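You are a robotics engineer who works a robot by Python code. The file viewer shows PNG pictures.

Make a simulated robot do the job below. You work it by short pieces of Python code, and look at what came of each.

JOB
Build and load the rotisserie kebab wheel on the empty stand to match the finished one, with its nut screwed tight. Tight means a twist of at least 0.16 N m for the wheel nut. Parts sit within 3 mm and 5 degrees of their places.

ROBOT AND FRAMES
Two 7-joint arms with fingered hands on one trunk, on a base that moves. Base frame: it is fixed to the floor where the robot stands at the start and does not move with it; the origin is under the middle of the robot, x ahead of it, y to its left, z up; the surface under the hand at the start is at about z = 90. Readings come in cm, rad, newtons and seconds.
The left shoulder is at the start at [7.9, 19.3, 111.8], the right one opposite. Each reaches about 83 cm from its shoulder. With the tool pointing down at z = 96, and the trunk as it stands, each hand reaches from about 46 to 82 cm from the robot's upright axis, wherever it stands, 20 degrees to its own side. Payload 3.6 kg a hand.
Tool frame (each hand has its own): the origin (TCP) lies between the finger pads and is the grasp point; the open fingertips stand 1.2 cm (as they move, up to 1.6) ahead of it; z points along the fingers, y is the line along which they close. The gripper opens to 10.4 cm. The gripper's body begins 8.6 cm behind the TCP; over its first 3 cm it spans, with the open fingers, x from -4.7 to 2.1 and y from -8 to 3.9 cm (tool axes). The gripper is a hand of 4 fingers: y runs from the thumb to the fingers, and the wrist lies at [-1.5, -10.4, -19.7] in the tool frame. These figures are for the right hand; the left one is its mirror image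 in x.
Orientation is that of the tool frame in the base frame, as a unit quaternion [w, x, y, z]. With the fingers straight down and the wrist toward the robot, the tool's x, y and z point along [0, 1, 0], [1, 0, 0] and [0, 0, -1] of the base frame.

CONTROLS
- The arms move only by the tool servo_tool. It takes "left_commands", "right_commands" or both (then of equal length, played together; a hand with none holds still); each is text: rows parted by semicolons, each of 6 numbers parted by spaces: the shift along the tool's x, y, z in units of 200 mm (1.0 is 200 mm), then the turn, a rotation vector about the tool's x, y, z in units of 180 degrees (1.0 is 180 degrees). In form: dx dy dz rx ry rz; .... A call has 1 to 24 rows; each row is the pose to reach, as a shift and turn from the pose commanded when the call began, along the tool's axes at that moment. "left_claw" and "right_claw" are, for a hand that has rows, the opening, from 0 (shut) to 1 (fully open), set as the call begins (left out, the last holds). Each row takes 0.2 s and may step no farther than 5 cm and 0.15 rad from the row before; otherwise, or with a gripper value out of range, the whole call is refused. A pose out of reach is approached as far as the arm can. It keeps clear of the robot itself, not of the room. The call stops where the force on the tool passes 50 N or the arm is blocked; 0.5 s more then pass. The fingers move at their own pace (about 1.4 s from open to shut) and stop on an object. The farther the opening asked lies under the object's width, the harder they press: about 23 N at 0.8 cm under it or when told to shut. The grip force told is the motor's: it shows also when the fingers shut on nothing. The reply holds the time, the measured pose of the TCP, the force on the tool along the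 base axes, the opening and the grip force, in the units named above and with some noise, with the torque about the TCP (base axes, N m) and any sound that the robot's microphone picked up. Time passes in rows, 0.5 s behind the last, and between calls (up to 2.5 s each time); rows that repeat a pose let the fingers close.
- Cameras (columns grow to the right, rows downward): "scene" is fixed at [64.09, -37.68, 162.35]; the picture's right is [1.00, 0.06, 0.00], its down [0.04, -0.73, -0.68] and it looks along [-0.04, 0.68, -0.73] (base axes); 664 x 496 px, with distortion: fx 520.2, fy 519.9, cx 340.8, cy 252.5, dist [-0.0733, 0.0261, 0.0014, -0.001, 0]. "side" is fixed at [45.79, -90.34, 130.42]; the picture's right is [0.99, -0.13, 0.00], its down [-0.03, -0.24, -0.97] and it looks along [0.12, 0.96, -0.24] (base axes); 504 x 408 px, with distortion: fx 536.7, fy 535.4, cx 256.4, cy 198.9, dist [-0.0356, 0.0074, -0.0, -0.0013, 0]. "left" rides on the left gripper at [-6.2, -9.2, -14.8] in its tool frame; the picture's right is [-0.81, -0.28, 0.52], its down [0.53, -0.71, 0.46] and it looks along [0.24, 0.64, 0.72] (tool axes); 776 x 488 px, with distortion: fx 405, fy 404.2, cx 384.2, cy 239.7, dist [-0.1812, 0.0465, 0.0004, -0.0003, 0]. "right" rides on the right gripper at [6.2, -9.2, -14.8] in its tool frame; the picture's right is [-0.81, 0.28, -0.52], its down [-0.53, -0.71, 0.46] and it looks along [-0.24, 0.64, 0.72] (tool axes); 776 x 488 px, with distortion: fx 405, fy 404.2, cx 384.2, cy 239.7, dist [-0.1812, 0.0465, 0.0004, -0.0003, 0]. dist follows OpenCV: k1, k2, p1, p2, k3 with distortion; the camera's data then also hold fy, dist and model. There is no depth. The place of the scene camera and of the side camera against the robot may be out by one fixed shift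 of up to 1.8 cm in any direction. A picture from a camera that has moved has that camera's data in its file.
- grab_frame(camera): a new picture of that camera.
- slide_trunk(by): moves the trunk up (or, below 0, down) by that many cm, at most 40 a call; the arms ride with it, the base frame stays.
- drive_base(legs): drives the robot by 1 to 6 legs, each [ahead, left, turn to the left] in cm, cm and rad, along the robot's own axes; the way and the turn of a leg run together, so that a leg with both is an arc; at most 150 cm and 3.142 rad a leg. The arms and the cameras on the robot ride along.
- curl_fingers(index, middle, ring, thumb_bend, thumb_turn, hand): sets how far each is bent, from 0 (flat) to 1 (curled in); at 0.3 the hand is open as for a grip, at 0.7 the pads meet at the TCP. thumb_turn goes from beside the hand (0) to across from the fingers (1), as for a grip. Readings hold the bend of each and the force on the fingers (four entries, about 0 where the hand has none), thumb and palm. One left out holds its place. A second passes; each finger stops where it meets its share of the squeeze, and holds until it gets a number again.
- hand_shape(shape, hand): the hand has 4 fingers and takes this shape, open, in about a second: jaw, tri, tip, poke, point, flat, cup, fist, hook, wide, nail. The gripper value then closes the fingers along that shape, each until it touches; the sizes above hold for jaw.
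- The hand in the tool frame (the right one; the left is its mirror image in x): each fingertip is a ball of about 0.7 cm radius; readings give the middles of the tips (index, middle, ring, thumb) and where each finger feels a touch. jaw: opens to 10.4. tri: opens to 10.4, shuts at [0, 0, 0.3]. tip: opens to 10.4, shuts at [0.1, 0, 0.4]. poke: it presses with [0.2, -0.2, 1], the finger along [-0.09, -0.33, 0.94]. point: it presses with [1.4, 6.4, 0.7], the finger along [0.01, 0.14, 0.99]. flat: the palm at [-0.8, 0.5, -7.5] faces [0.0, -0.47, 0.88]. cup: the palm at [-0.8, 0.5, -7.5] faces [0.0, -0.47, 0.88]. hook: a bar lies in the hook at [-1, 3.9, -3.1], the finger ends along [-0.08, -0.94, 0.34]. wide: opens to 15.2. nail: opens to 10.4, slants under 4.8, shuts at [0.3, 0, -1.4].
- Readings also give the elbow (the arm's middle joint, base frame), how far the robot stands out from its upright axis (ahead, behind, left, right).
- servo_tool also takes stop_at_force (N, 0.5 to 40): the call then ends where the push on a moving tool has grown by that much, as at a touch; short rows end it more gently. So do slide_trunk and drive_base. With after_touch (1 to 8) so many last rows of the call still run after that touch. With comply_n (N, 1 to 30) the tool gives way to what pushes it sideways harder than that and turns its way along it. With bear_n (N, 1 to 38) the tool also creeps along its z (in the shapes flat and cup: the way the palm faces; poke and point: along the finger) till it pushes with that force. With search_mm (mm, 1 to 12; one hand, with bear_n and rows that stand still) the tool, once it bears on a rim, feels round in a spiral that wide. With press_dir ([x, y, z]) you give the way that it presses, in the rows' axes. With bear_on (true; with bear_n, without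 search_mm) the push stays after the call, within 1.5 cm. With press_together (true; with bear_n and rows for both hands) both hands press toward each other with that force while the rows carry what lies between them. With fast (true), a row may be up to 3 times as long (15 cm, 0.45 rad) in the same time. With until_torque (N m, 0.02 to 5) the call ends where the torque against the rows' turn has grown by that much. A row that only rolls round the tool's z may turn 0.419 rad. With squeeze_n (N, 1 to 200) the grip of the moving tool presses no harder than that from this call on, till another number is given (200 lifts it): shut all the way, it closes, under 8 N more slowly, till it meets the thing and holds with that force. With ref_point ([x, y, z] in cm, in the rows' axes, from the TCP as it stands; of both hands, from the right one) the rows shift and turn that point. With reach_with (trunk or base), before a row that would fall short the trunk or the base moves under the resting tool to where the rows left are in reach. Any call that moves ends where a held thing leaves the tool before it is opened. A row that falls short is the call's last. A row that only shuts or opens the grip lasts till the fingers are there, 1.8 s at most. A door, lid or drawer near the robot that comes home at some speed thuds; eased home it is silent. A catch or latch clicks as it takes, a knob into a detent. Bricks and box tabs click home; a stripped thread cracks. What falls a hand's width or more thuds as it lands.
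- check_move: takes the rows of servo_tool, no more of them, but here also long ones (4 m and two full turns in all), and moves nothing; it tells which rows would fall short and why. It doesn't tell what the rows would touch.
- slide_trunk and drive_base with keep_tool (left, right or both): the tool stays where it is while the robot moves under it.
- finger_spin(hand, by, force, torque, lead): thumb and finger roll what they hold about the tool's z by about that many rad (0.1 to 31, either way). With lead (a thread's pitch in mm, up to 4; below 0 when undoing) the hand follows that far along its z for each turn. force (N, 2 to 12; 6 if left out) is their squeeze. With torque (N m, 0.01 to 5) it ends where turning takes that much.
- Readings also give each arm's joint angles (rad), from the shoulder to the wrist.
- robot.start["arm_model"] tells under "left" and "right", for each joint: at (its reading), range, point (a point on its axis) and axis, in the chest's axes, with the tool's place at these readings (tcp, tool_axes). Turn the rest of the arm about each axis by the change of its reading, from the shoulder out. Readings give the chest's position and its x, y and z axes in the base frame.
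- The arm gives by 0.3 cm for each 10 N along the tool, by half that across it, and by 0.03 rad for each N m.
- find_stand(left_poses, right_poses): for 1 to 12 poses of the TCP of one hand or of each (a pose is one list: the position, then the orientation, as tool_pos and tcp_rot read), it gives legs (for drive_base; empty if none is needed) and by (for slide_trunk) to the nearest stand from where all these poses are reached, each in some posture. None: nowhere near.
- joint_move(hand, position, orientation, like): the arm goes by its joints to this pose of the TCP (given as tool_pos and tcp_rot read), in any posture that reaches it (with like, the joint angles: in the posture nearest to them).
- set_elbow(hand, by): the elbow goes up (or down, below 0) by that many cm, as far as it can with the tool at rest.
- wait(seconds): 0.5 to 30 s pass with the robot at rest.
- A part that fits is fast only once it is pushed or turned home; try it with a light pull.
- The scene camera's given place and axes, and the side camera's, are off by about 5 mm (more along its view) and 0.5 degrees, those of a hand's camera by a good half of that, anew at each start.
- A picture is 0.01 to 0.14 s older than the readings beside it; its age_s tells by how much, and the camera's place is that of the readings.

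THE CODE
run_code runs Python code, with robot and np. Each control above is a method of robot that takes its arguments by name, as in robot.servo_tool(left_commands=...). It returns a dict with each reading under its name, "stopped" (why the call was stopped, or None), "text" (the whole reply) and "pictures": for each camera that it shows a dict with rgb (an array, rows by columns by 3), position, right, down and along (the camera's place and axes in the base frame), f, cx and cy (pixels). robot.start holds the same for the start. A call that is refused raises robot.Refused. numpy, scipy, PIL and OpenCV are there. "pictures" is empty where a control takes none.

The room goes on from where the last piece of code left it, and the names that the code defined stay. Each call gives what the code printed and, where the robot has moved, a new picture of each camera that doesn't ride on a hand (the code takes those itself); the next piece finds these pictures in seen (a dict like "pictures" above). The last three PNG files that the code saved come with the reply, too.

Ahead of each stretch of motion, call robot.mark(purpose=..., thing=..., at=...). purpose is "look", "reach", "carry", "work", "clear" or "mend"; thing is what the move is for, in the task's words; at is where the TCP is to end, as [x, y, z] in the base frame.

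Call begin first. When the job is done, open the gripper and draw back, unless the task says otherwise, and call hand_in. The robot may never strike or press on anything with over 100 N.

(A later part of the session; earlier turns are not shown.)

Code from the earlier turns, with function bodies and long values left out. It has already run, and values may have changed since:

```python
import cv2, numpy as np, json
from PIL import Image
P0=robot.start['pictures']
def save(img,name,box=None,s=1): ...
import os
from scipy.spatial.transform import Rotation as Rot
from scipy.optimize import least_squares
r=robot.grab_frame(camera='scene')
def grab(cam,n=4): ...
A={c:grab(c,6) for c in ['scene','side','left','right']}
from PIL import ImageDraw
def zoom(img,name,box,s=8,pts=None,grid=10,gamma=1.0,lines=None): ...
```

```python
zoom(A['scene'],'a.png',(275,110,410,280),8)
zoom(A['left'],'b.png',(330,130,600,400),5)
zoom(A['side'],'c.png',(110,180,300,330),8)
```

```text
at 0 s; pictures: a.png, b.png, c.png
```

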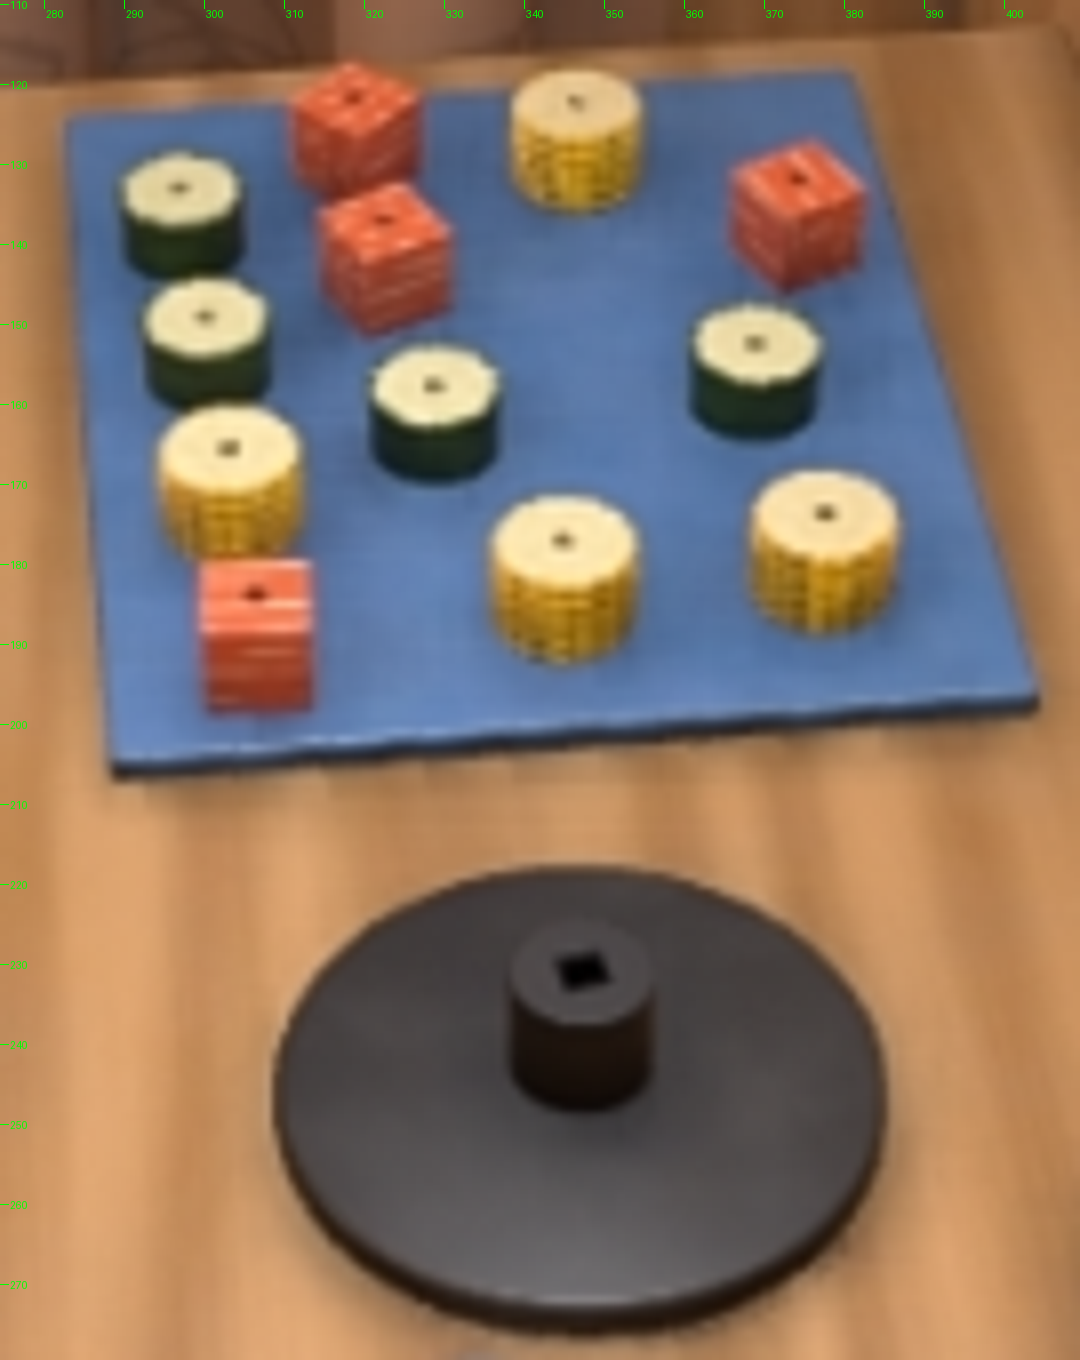

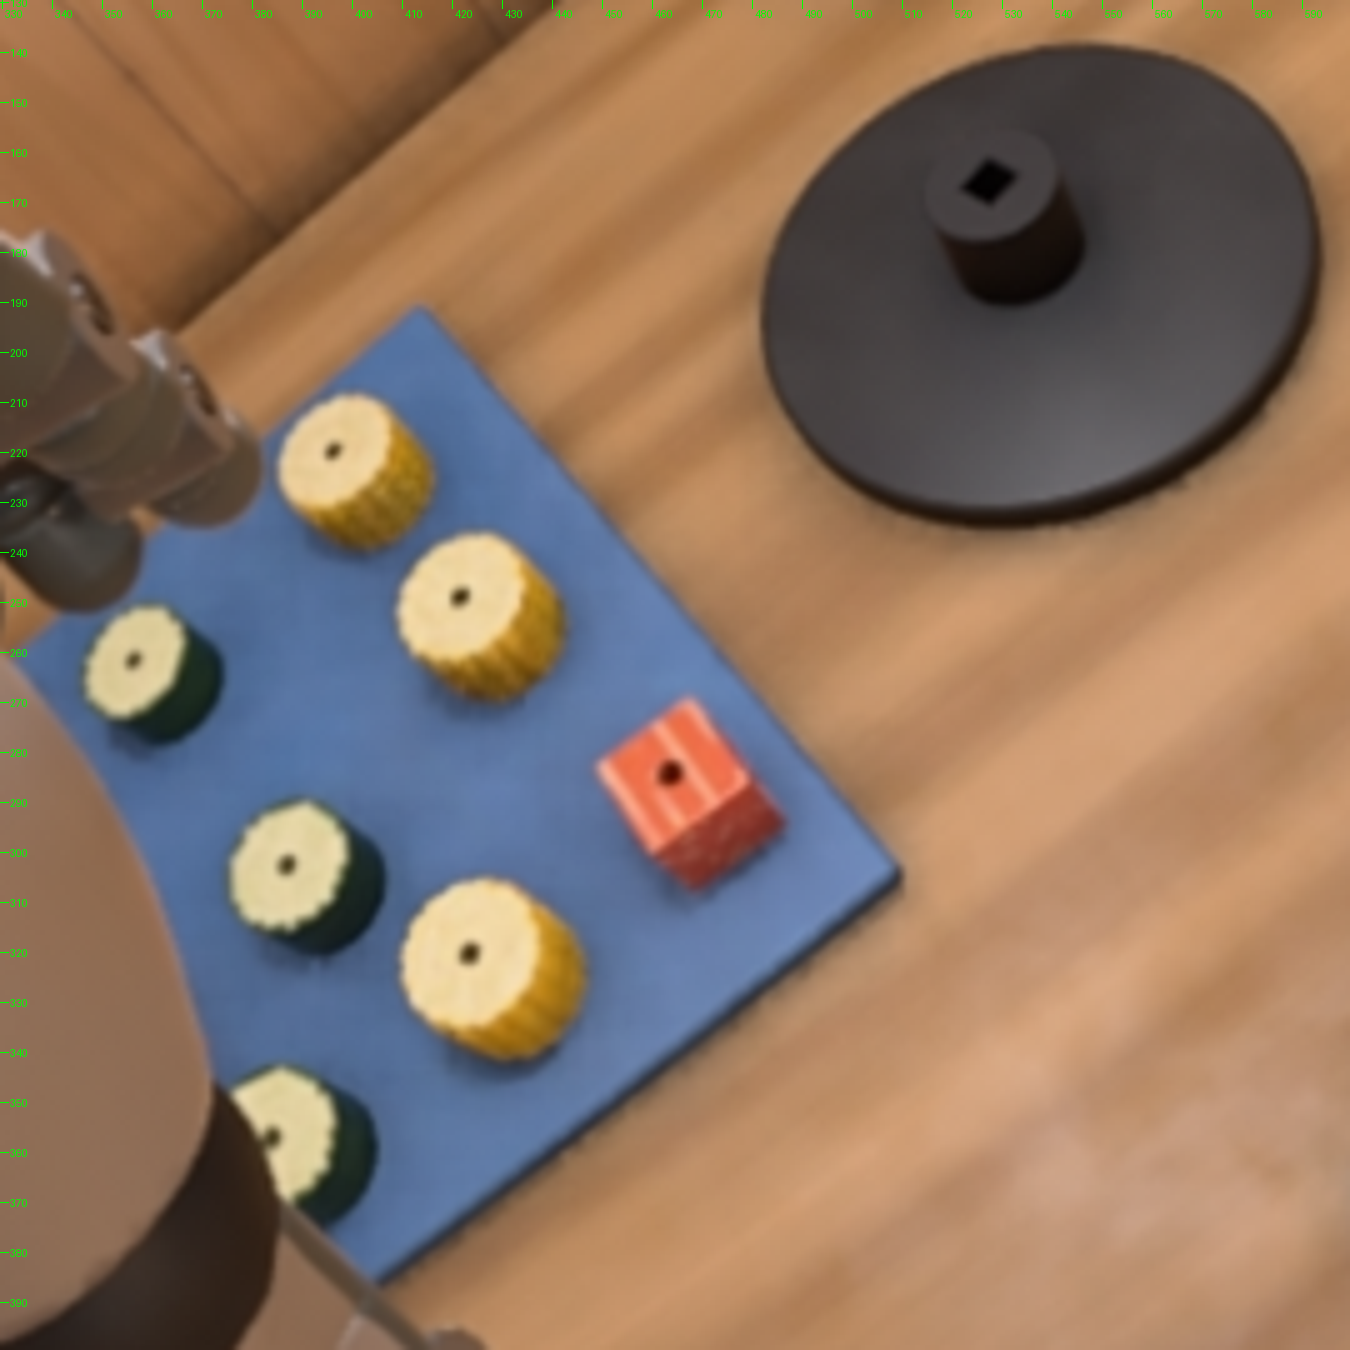

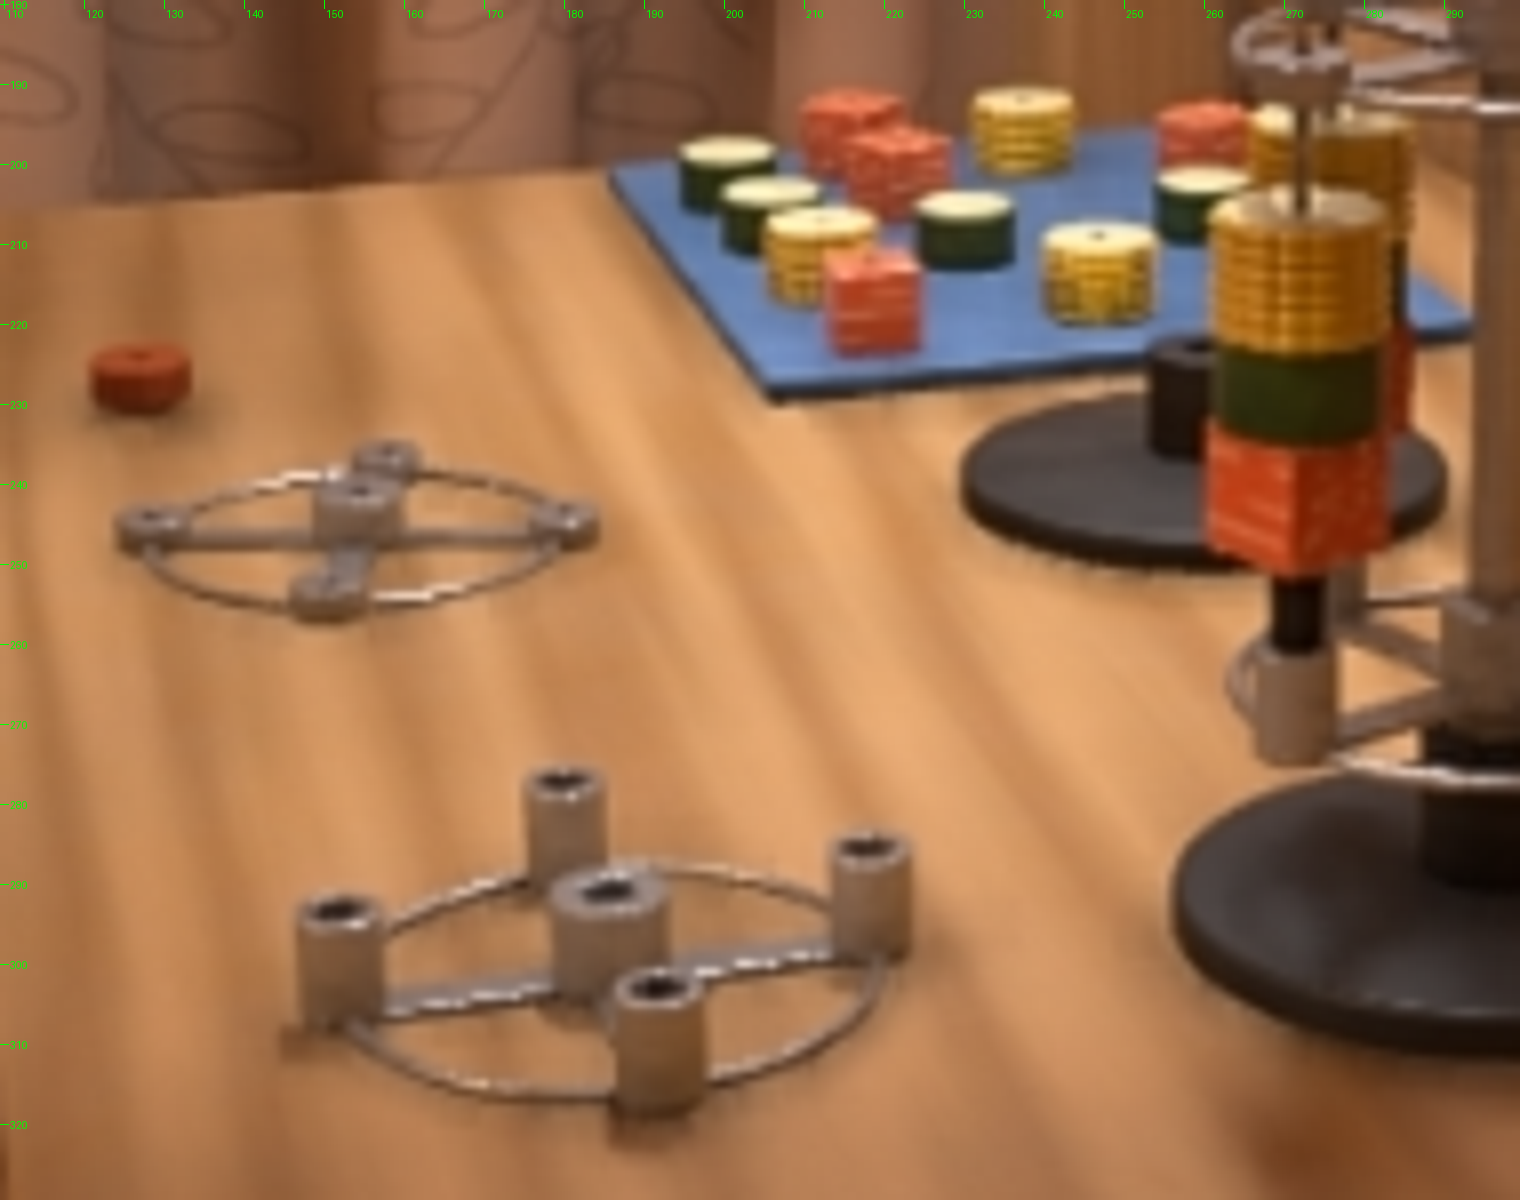

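```python
def camR(p): return np.array([p['right'],p['down'],p['along']],float)  # rows
def ortho(R):
    U,_,V=np.linalg.svd(R); return U@V
CORR={c:np.zeros(6) for c in ['scene','side','left','right']}  # in camera frame: shift(cm), rotvec
def campose(p,corr=None):
    c=CORR[p['cam']] if corr is None else corr
    R=ortho(camR(p)); pos=np.array(p['position'],float)+R.T@c[:3]
    R=Rot.from_rotvec(c[3:6]).as_matrix().T@R
    return pos,R
def projPR(p,pos,R,X):
    X=np.atleast_2d(np.array(X,float)); Y=(X-pos)@R.T
    x=Y[:,0]/Y[:,2]; y=Y[:,1]/Y[:,2]; k1,k2,p1,p2,k3=p['dist']; r2=x*x+y*y
    f=1+k1*r2+k2*r2*r2+k3*r2**3
    xd=x*f+2*p1*x*y+p2*(r2+2*x*x); yd=y*f+p1*(r2+2*y*y)+2*p2*x*y
    return np.c_[p['f']*xd+p['cx'],p['fy']*yd+p['cy']]
def proj(p,X,corr=None):
    pos,R=campose(p,corr); return projPR(p,pos,R,X)
def ray(p,uv):
    pos,R=campose(p)
    K=np.array([[p['f'],0,p['cx']],[0,p['fy'],p['cy']],[0,0,1]])
    n=cv2.undistortPointsIter(np.array(uv,float).reshape(-1,1,2),K,np.array(p['dist']),None,None,(3,50,1e-9)).reshape(-1,2)
    d=np.c_[n,np.ones(len(n))]@R; d/=np.linalg.norm(d,axis=1)[:,None]
    return pos,d
def onz(p,uv,z):
    o,d=ray(p,uv); t=(z-o[2])/d[:,2]; X=o+t[:,None]*d
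    return X[0] if len(X)==1 else X
def tri(obs):
    M=np.zeros((3,3)); b=np.zeros(3)
    for p,uv in obs:
        o,d=ray(p,uv); d=d[0]; Q=np.eye(3)-np.outer(d,d); M+=Q; b+=Q@o
    X=np.linalg.solve(M,b)
    s=least_squares(lambda X:np.concatenate([proj(p,X)[0]-uv for p,uv in obs]),X)
    return s.x,s.fun
def Z(X,Y,x0,y0,s): return np.array([X/s+x0-0.5,Y/s+y0-0.5])
def blob(p,uv,rad=3.0,ch=None):
    g=p['rgb'].astype(float); g=g.mean(2) if ch is None else g[...,ch]
    uv=np.array(uv,float)
    for it in range(4):
        x0,y0=int(round(uv[0])),int(round(uv[1])); n=int(rad+2)
        ys,xs=np.mgrid[max(0,y0-n):min(g.shape[0],y0+n+1),max(0,x0-n):min(g.shape[1],x0+n+1)]
        G=g[ys,xs]; d=np.hypot(xs-uv[0],ys-uv[1]); m=d<=rad
        bg=np.median(G[(d>rad-1)&(d<=rad+0.3)]); mn=G[m].min()
        w=np.clip(bg-G-0.25*(bg-mn),0,None)*m
        uv=np.array([(w*xs).sum(),(w*ys).sum()])/w.sum()
    return uv
OB={}
def ob(name,cam,uv,sig=0.4,rad=None):
    if rad:
        u2=blob(A[cam],uv,rad); 
        if np.linalg.norm(u2-uv)>0.8: print('far',name,cam,uv,u2)
        else: uv=u2; sig=0.2
    OB.setdefault(name,{})[cam]=(np.array(uv,float),sig)
for n,xy in dict(Z1=(179,187),Z2=(206,317),Z3=(434,385),Z4=(756,343),C1=(229,447),C2=(563,540),C3=(826,513),C4=(576,102),M1=(255,594),M2=(384,220),M3=(354,97),M4=(799,178)).items(): ob(n,'scene',Z(*xy,275,110,8),rad=2.6)
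ob('stand','scene',Z(582,971,275,110,8),rad=5)
for n,xy in dict(tNL=(112,764),tNR=(1038,695),tFL=(64,120),tFR=(851,71)).items(): ob(n,'scene',Z(*xy,275,110,8),0.6)
for n,xy in dict(C3=(333,451),C2=(460,597),M1=(670,773),Z4=(134,660),Z3=(287,865),C1=(470,953)).items(): ob(n,'left',Z(*xy,330,130,5),rad=4)
ob('Z2','left',Z(272,1137,330,130,5)); ob('stand','left',Z(989,181,330,130,5),rad=7)
ob('tNL','left',Z(901,872,330,130,5),0.6); ob('tNR','left',Z(420,305,330,130,5),0.6)
for n,xy in dict(C2=(1098,236),C4=(1023,98),Z1=(727,150),Z2=(771,190),Z3=(964,204),C1=(820,219),nut=(141,355),T0=(358,491),Txm=(152,516),Txp=(565,516),Typ=(387,455),Tym=(328,585),B0=(609,890),Bxm=(339,909),Bxp=(871,847),Byp=(565,780),Bym=(658,987),tNL=(771,388),tFL=(610,168)).items(): ob(n,'side',Z(*xy,110,180,8),0.4)
for n,(X,Y,rad) in dict(stand=(240,214,8),C3=(63,26,4.5),B0=(553,767,8),Bxp=(581,663,7),Byp=(449,729,7),Bym=(654,795,7),Bxm=(525,876,7),Txp=(21,488,6),Tym=(16,651,6),Rnut=(868,291,5)).items(): ob(n,'right',Z(X,Y,0,0,2),0.6,rad if n[0]!='B' else None)
ob('tNR','right',Z(178,62,0,0,2),0.8)
for n,(X,Y,rad) in dict(T0=(1340,681,6),Txp=(1277,583,6),Tym=(1454,630,6),Typ=(1226,737,6),Txm=(1408,801,6),nut=(1156,969,None)).items(): ob(n,'left',Z(X,Y,0,0,2),0.6,rad)
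for n,xy in dict(B0=(535,459),Byp=(543,141),Bxp=(889,413),Bxm=(170,486),Bym=(519,790)).items(): ob(n,'scene',Z(*xy,160,340,9),0.3)
for n,xy in dict(nut=(178,457),T0=(284,708),Typ=(332,614),Txp=(437,739),Tym=(243,837)).items(): ob(n,'scene',Z(*xy,160,100,5),0.4)
ob('Rnut','scene',Z(388,242,280,260,5),rad=4.5); ob('Rnut','side',Z(414,109,230,150,6))
for n,xy in dict(K1=(124,416),K2=(165,539),K3=(207,670),K4=(254,816),Stop=(440,625)).items(): ob(n,'scene',Z(*xy,415,170,5),0.5)
for n,xy in dict(K1=(133,571),K2=(228,635),K3=(334,701),K4=(447,774),Stop=(621,88),K1t=(149,127),K2t=(249,172),K3t=(357,227),K4t=(477,271),rk1=(556,1003),rk2=(722,979),rk3=(457,1133)).items(): ob(n,'side',Z(*xy,320,160,9),0.5)
for n,xy in dict(K1=(252,389),K2=(462,501),K3=(666,612),K4=(864,720),Stop=(1435,349),K2t=(644,116),K3t=(875,252),K4t=(1095,384),rk4=(153,352),rk5=(86,434)).items(): ob(n,'right',Z(*xy,190,0,6),0.5)
for n,xy in dict(rk4=(121,392),rk5=(44,397),rk1=(252,1108),rk2=(381,1094)).items(): ob(n,'scene',Z(*xy,415,170,5),0.8)
for n,xy in dict(Ra=(272,130),Rb=(593,208),Rc=(512,488),Rd=(165,400)).items(): ob(n,'scene',Z(*xy,280,260,5),0.5)
for n,xy in dict(Ra=(1082,882),Rb=(1310,698)).items(): ob(n,'right',Z(*xy,190,0,6),0.5)
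for n,xy in dict(K1=(1002,153),K2=(1057,107),K3=(1111,61)).items(): ob(n,'left',Z(*xy,0,0,2),0.8)
def BA(OB,pics,verbose=True):
    names=[n for n in OB if len(OB[n])>=2]; cams=['scene','side','left','right']
    X0=np.array([tri([(pics[c],OB[n][c][0]) for c in OB[n]])[0] for n in names])
    def res(x):
        C=x[:24].reshape(4,6); sh=x[24:27]; X=x[27:].reshape(-1,3); out=[]
        poses={c:campose(pics[c],C[i]) for i,c in enumerate(cams)} 
        for k in pics:
            if k not in poses: poses[k]=campose(pics[k],C[cams.index(pics[k]['cam'])])
        for n,Xi in zip(names,X):
            for c,(uv,s) in OB[n].items(): out.append((projPR(pics[c],*poses[c],Xi)[0]-uv)/s)
        for i,c in enumerate(cams):
            if i<2: out+= [(C[i,:3]-camR(pics[c])@sh)/np.array([.4,.4,.7]),C[i,3:]/0.007]
            else: out+=[C[i,:3]/np.array([.2,.2,.35]),C[i,3:]/0.004]
        out.append(sh/1.0)
        return np.concatenate(out)
    s=least_squares(res,np.r_[np.zeros(27),X0.ravel()],loss='soft_l1')
    C=s.x[:24].reshape(4,6)
    for i,c in enumerate(cams): CORR[c]=C[i].copy()
    W=dict(zip(names,s.x[27:].reshape(-1,3)))
    if verbose:
        print(np.round(C,4),s.x[24:27],s.cost)
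        for n in names: print(n,np.round(W[n],2),{c:np.round(proj(pics[c],W[n])[0]-OB[n][c][0],1).tolist() for c in OB[n]})
    return W
np.set_printoptions(suppress=True,precision=3,linewidth=160)
W=BA(OB,A)
```

```text
[[ 0.108  0.877 -0.422 -0.006  0.01  -0.001]
 [ 0.108  0.173 -0.323  0.003  0.004 -0.001]
 [-0.083 -0.031 -0.021 -0.001 -0.003 -0.002]
 [-0.02   0.07   0.049 -0.003 -0.001 -0.002]] [ 0.093 -0.634 -0.166] 14.29947314165274
Z1 [49.6  59.93 93.6 ] {'scene': [-0.0, -0.0], 'side': [0.1, 0.0]}
Z2 [50.97 53.98 93.55] {'scene': [-0.1, -0.0], 'left': [-0.0, -0.0], 'side': [0.2, 0.1]}
Z3 [57.42 51.35 93.52] {'scene': [0.0, -0.1], 'left': [0.0, 0.0], 'side': [0.1, 0.1]}
Z4 [66.02 53.77 93.52] {'scene': [-0.0, 0.0], 'left': [-0.0, -0.0]}
C1 [52.31 47.54 94.12] {'scene': [-0.1, 0.0], 'left': [-0.0, -0.0], 'side': [0.1, 0.2]}
C2 [61.22 44.26 94.16] {'scene': [0.0, -0.0], 'left': [0.0, 0.0], 'side': [0.1, 0.0]}
C3 [67.92 45.83 94.13] {'scene': [0.0, -0.0], 'left': [0.0, -0.0], 'right': [-0.0, 0.0]}
C4 [60.66 63.89 94.31] {'scene': [-0.0, -0.0], 'side': [0.0, 0.0]}
M1 [53.61 41.47 94.31] {'scene': [-0.1, 0.1], 'left': [-0.0, -0.0]}
stand [62.46 27.84 95.12] {'scene': [0.1, -0.0], 'left': [0.1, 0.0], 'right': [-0.0, -0.0]}
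tNL [50.17 38.28 91.18] {'scene': [-0.1, 0.4], 'left': [-0.3, -0.2], 'side': [-0.3, 0.0]}
tNR [73.53 42.32 91.32] {'scene': [-0.1, -0.0], 'left': [0.1, 0.4], 'right': [0.6, -0.5]}
tFL [45.36 66.21 91.52] {'scene': [0.1, 0.0], 'side': [-0.1, -0.0]}
nut [30.82 40.37 92.31] {'side': [0.0, 0.1], 'left': [0.2, 0.1], 'scene': [0.2, -0.2]}
T0 [38.15 26.73 92.09] {'side': [-0.1, -0.1], 'left': [0.0, 0.0], 'scene': [0.1, 0.0]}
Txm [32.39 27.24 91.4 ] {'side': [0.1, -0.0], 'left': [0.0, 0.0]}
Txp [43.93 26.19 91.33] {'side': [-0.0, -0.3], 'right': [-0.0, 0.0], 'left': [-0.0, 0.0], 'scene': [0.2, 0.0]}
Typ [38.68 32.49 91.35] {'side': [-0.0, -0.3], 'left': [0.0, 0.0], 'scene': [0.2, 0.2]}
Tym [37.65 20.93 91.33] {'side': [0.1, -0.0], 'right': [-0.0, -0.0], 'left': [-0.0, -0.0], 'scene': [-0.6, 0.3]}
B0 [45.09 -3.6  92.64] {'side': [-0.0, 0.1], 'right': [0.0, -0.8], 'scene': [-0.2, 0.0]}
Bxm [39.4  -4.59 92.94] {'side': [-0.0, 0.1], 'right': [0.2, 0.3], 'scene': [0.1, -0.1]}
Bxp [50.79 -2.55 92.92] {'side': [-0.2, 0.0], 'right': [0.1, -0.0], 'scene': [0.1, -0.0]}
Byp [44.13  2.07 93.  ] {'side': [0.0, -0.1], 'right': [-0.2, -0.2], 'scene': [-0.0, 0.1]}
Bym [46.08 -9.29 92.92] {'side': [0.1, 0.1], 'right': [0.1, -0.0], 'scene': [-0.0, -0.1]}
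Rnut [ 64.65  -3.07 113.81] {'right': [0.0, 0.1], 'scene': [0.0, -0.1], 'side': [0.0, -0.0]}
K1 [78.57 22.54 96.09] {'scene': [0.1, 0.2], 'side': [-0.5, -0.1], 'right': [0.0, 0.2], 'left': [-0.8, -0.2]}
K2 [79.52 17.14 96.02] {'scene': [0.0, 0.1], 'side': [-0.1, -0.1], 'right': [-0.0, 0.2], 'left': [-0.5, -0.2]}
K3 [80.4  11.74 96.05] {'scene': [0.1, 0.2], 'side': [-0.2, -0.1], 'right': [0.1, -0.0], 'left': [-0.3, 0.1]}
K4 [81.32  6.34 96.03] {'scene': [-0.0, -0.1], 'side': [0.1, -0.0], 'right': [0.0, 0.1]}
Stop [ 82.21   0.92 112.42] {'scene': [-0.2, 0.3], 'side': [0.2, -0.1], 'right': [-0.1, -0.2]}
K2t [ 79.51  17.07 107.39] {'side': [-0.1, 0.2], 'right': [0.1, -0.1]}
K3t [ 80.44  11.64 107.32] {'side': [0.2, -0.3], 'right': [-0.1, 0.2]}
K4t [ 81.3    6.26 107.4 ] {'side': [-0.1, 0.2], 'right': [0.1, -0.1]}
rk1 [80.71 -2.43 94.08] {'side': [0.1, 0.0], 'scene': [-0.1, -0.0]}
rk2 [84.48 -1.87 94.2 ] {'side': [0.1, -0.0], 'scene': [-0.1, -0.0]}
rk4 [78.84 25.25 95.09] {'right': [0.0, 0.3], 'scene': [0.3, -2.5]}
rk5 [76.16 25.08 94.22] {'right': [0.0, 0.0], 'scene': [0.0, -0.1]}
Ra [ 61.64   1.87 111.56] {'scene': [-0.0, 0.0], 'right': [-0.0, -0.0]}
Rb [ 69.57  -0.1  111.55] {'scene': [-0.1, 0.1], 'right': [-0.0, -0.1]}
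at 0 s; pictures: none, as the robot has not moved
```

```python
def circ(c,r,n=48,R=None):
    t=np.linspace(0,2*np.pi,n+1); P=np.c_[r*np.cos(t),r*np.sin(t),0*t]
    if R is not None: P=P@R.T
    return np.array(c)+P
def sq(c,a,yaw,R=None):
    t=yaw+np.pi/4+np.arange(5)*np.pi/2; P=np.c_[np.cos(t),np.sin(t),0*t]*a/np.sqrt(2)
    if R is not None: P=P@R.T
    return np.array(c)+P
def over(p,name,curves,s=8,pad=8,box=None,gamma=1.0):
    L=[proj(p,c) for c in curves]; al=np.vstack(L)
    if box is None: box=(max(0,al[:,0].min()-pad),max(0,al[:,1].min()-pad),min(p['rgb'].shape[1],al[:,0].max()+pad),min(p['rgb'].shape[0],al[:,1].max()+pad))
    return zoom(p,name,box,s,lines=L,gamma=gamma)
def hcat(ims,name):
    H=max(i.height for i in ims); o=Image.new('RGB',(sum(i.width for i in ims)+4*len(ims),H)); x=0
    for i in ims: o.paste(i,(x,0)); x+=i.width+4
    o.save(name)
def zat(p,uv,xy):
    o,d=ray(p,uv); d=d[0]; t=((np.array(xy[:2])-o[:2])@d[:2])/(d[:2]@d[:2]); X=o+t*d
    n=np.array([d[1],-d[0]]); n/=np.linalg.norm(n)
    return X[2],(X[:2]-xy[:2])@n
print('table',[onz(A['scene'],uv,90.6) for uv in [(180,127),(408,113),(122,496),(545,496)]])
print('side',[onz(A['side'],uv,90.6) for uv in [(101,207),(117,377),(475,322)]])
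zoom(A['side'],'a.png',(250,160,345,315),9)
zoom(A['right'],'b.png',(205,315,345,455),9)
zoom(A['left'],'c.png',(550,270,750,488),6)
```

```text
table [array([20.495, 65.259, 90.6  ]), array([75.594, 74.696, 90.6  ]), array([ 34.817, -18.62 ,  90.6  ]), array([ 90.805, -15.54 ,  90.6  ])]
side [array([20.806, 65.   , 90.6  ]), array([ 35.944, -26.125,  90.6  ]), array([ 91.181, -17.482,  90.6  ])]
at 0 s; pictures: a.png, b.png, c.png
```

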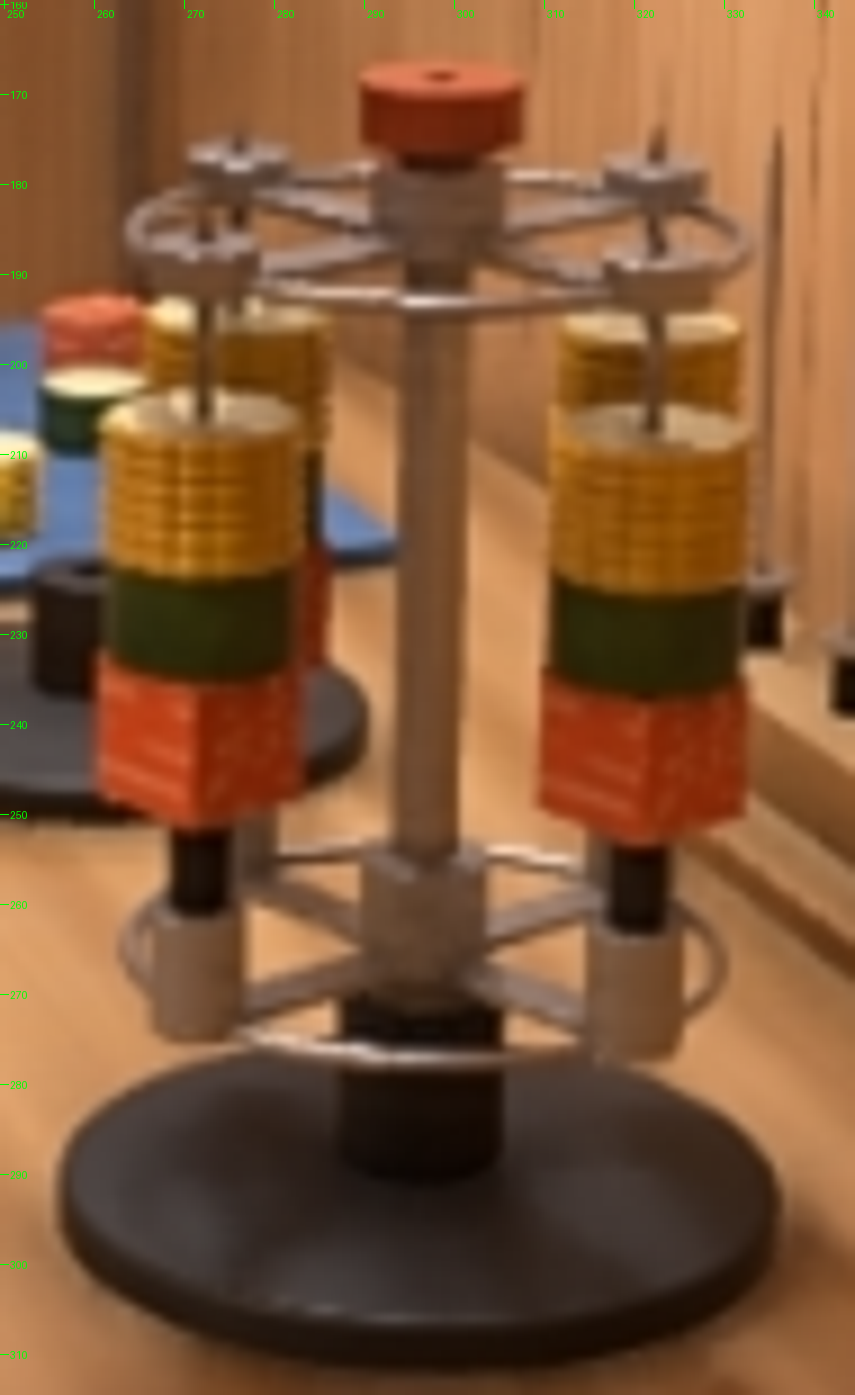

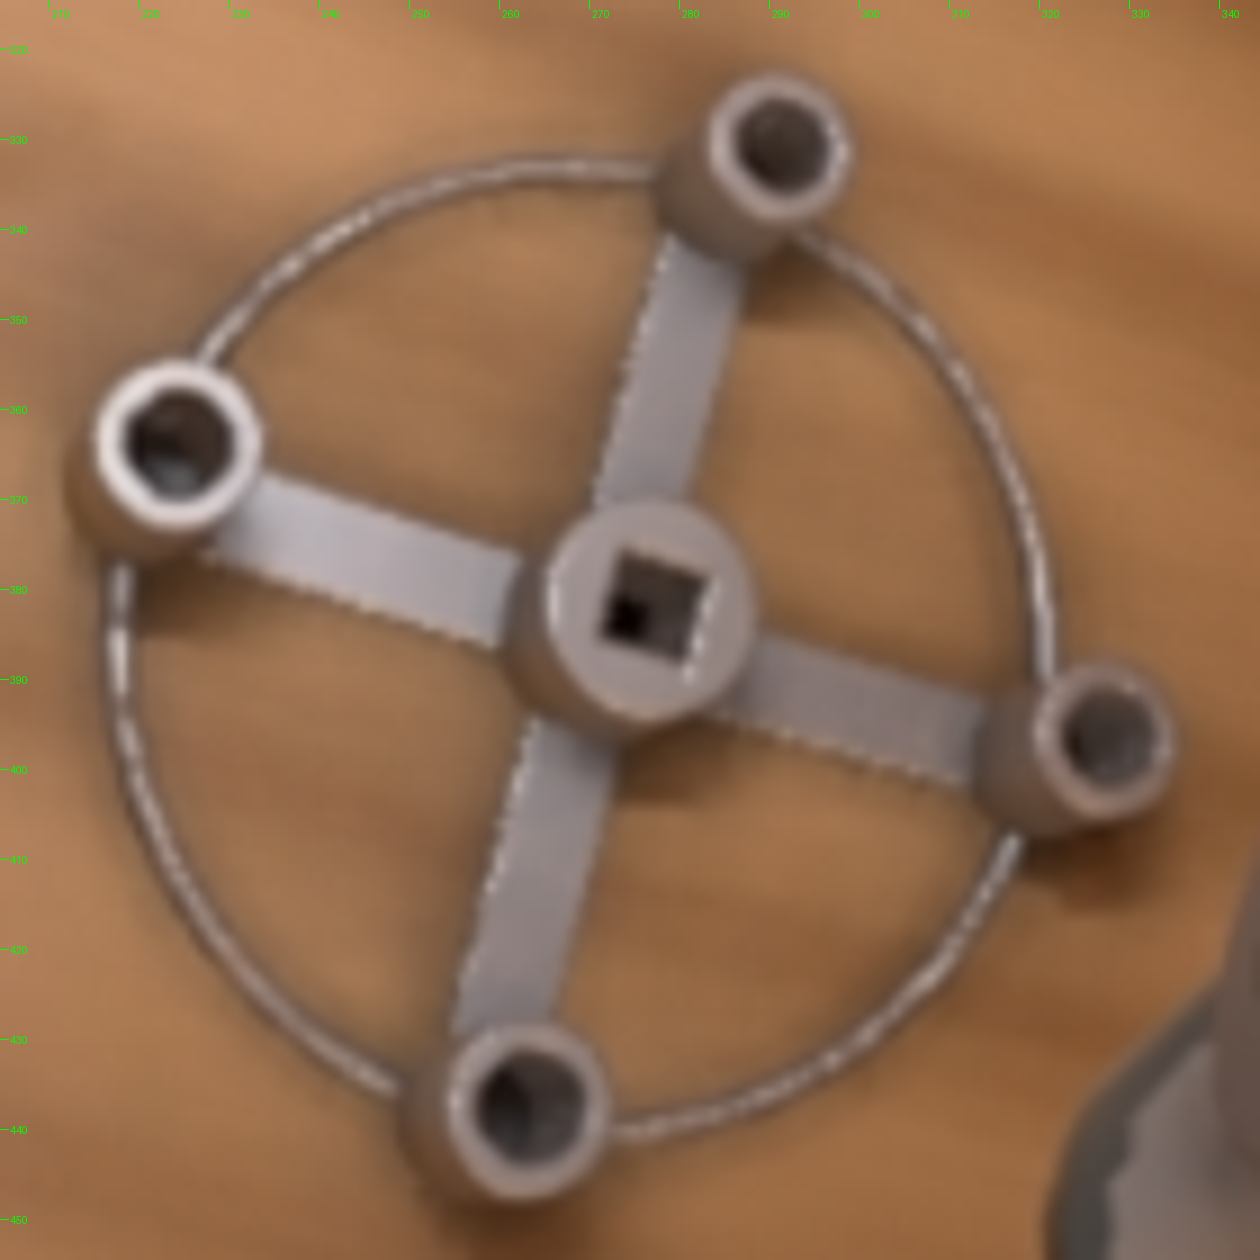

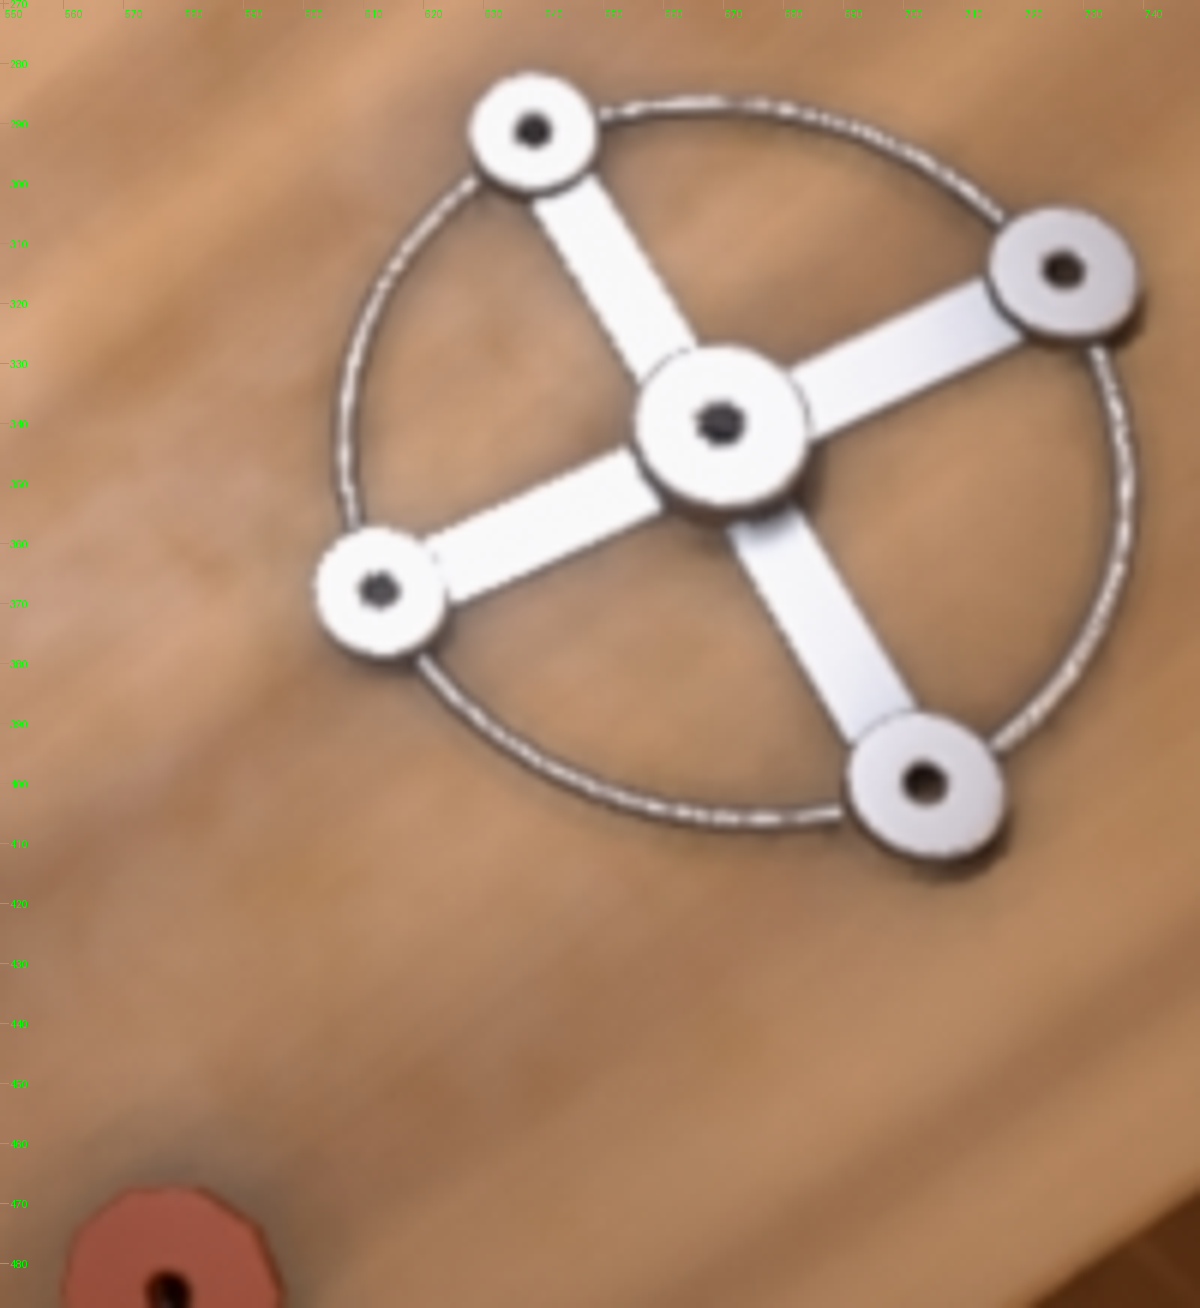

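```python
for n,xy in dict(B0=(655,606),Bxp=(780,148),Byp=(179,443),Bym=(1107,739),Bxm=(530,1107)).items(): ob(n,'right',Z(*xy,205,315,9),0.3)
ob('nut','left',Z(168,1292,550,270,6),0.5)
OB.pop('rk4')
for n,xy in dict(Ra=(239,148),Rb=(656,166)).items(): pass
W=BA(OB,A,False)
mc=W['Rnut'][:2]; myaw=np.arctan2(*(W['Rb']-W['Ra'])[[1,0]])+np.pi/4; print(mc,np.degrees(myaw))
tz=90.55
def cyl(xy,r,z0,z1): return [circ([xy[0],xy[1],z0],r),circ([xy[0],xy[1],z1],r)]
cv=cyl(mc,7,tz,tz+1)+cyl(mc,1.6,tz+1,95.1)+cyl(mc,1.25,95.7,97.7)+cyl(mc,1.25,110.65,112.15)+cyl(mc,1.55,112.6,113.8)
for k in [2,3]:
    c=mc+5.8*np.array([np.cos(myaw+k*np.pi/2),np.sin(myaw+k*np.pi/2)])
    cv+=cyl(c,0.85,95.7,98.05)+[sq([*c,100.0],2.7,myaw),sq([*c,102.7],2.7,myaw)]+cyl(c,1.75,104.9,107.7)+cyl(c,1.0,110.65,111.4)
i1=over(A['side'],None,cv,8); 
sc=W['stand'][:2]
cv=cyl(sc,7,tz,tz+1)+cyl(sc,1.6,tz+1,95.1)+[sq([*sc,95.1],1.1,np.radians(20))]
i2=over(A['right'],None,cv,7,gamma=0.6)
hcat([i1,i2],'a.png')
for cam,box,s,c in [('right',(105,94,137,122),24,None),('left',(512,152,544,180),24,None),('scene',(337,222,357,240),36,None)]:
    pass
ims=[zoom(A['right'],None,(108,96,132,118),24,gamma=0.6,lines=[proj(A['right'],cv[-1])]),zoom(A['left'],None,(516,155,540,177),24,gamma=0.6,lines=[proj(A['left'],cv[-1])]),zoom(A['scene'],None,(339,223,355,239),32,gamma=0.6,lines=[proj(A['scene'],cv[-1])])]
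hcat(ims,'b.png')
```

```text
[64.731 -3.101] 31.018496140847695
at 0 s; pictures: a.png, b.png
```

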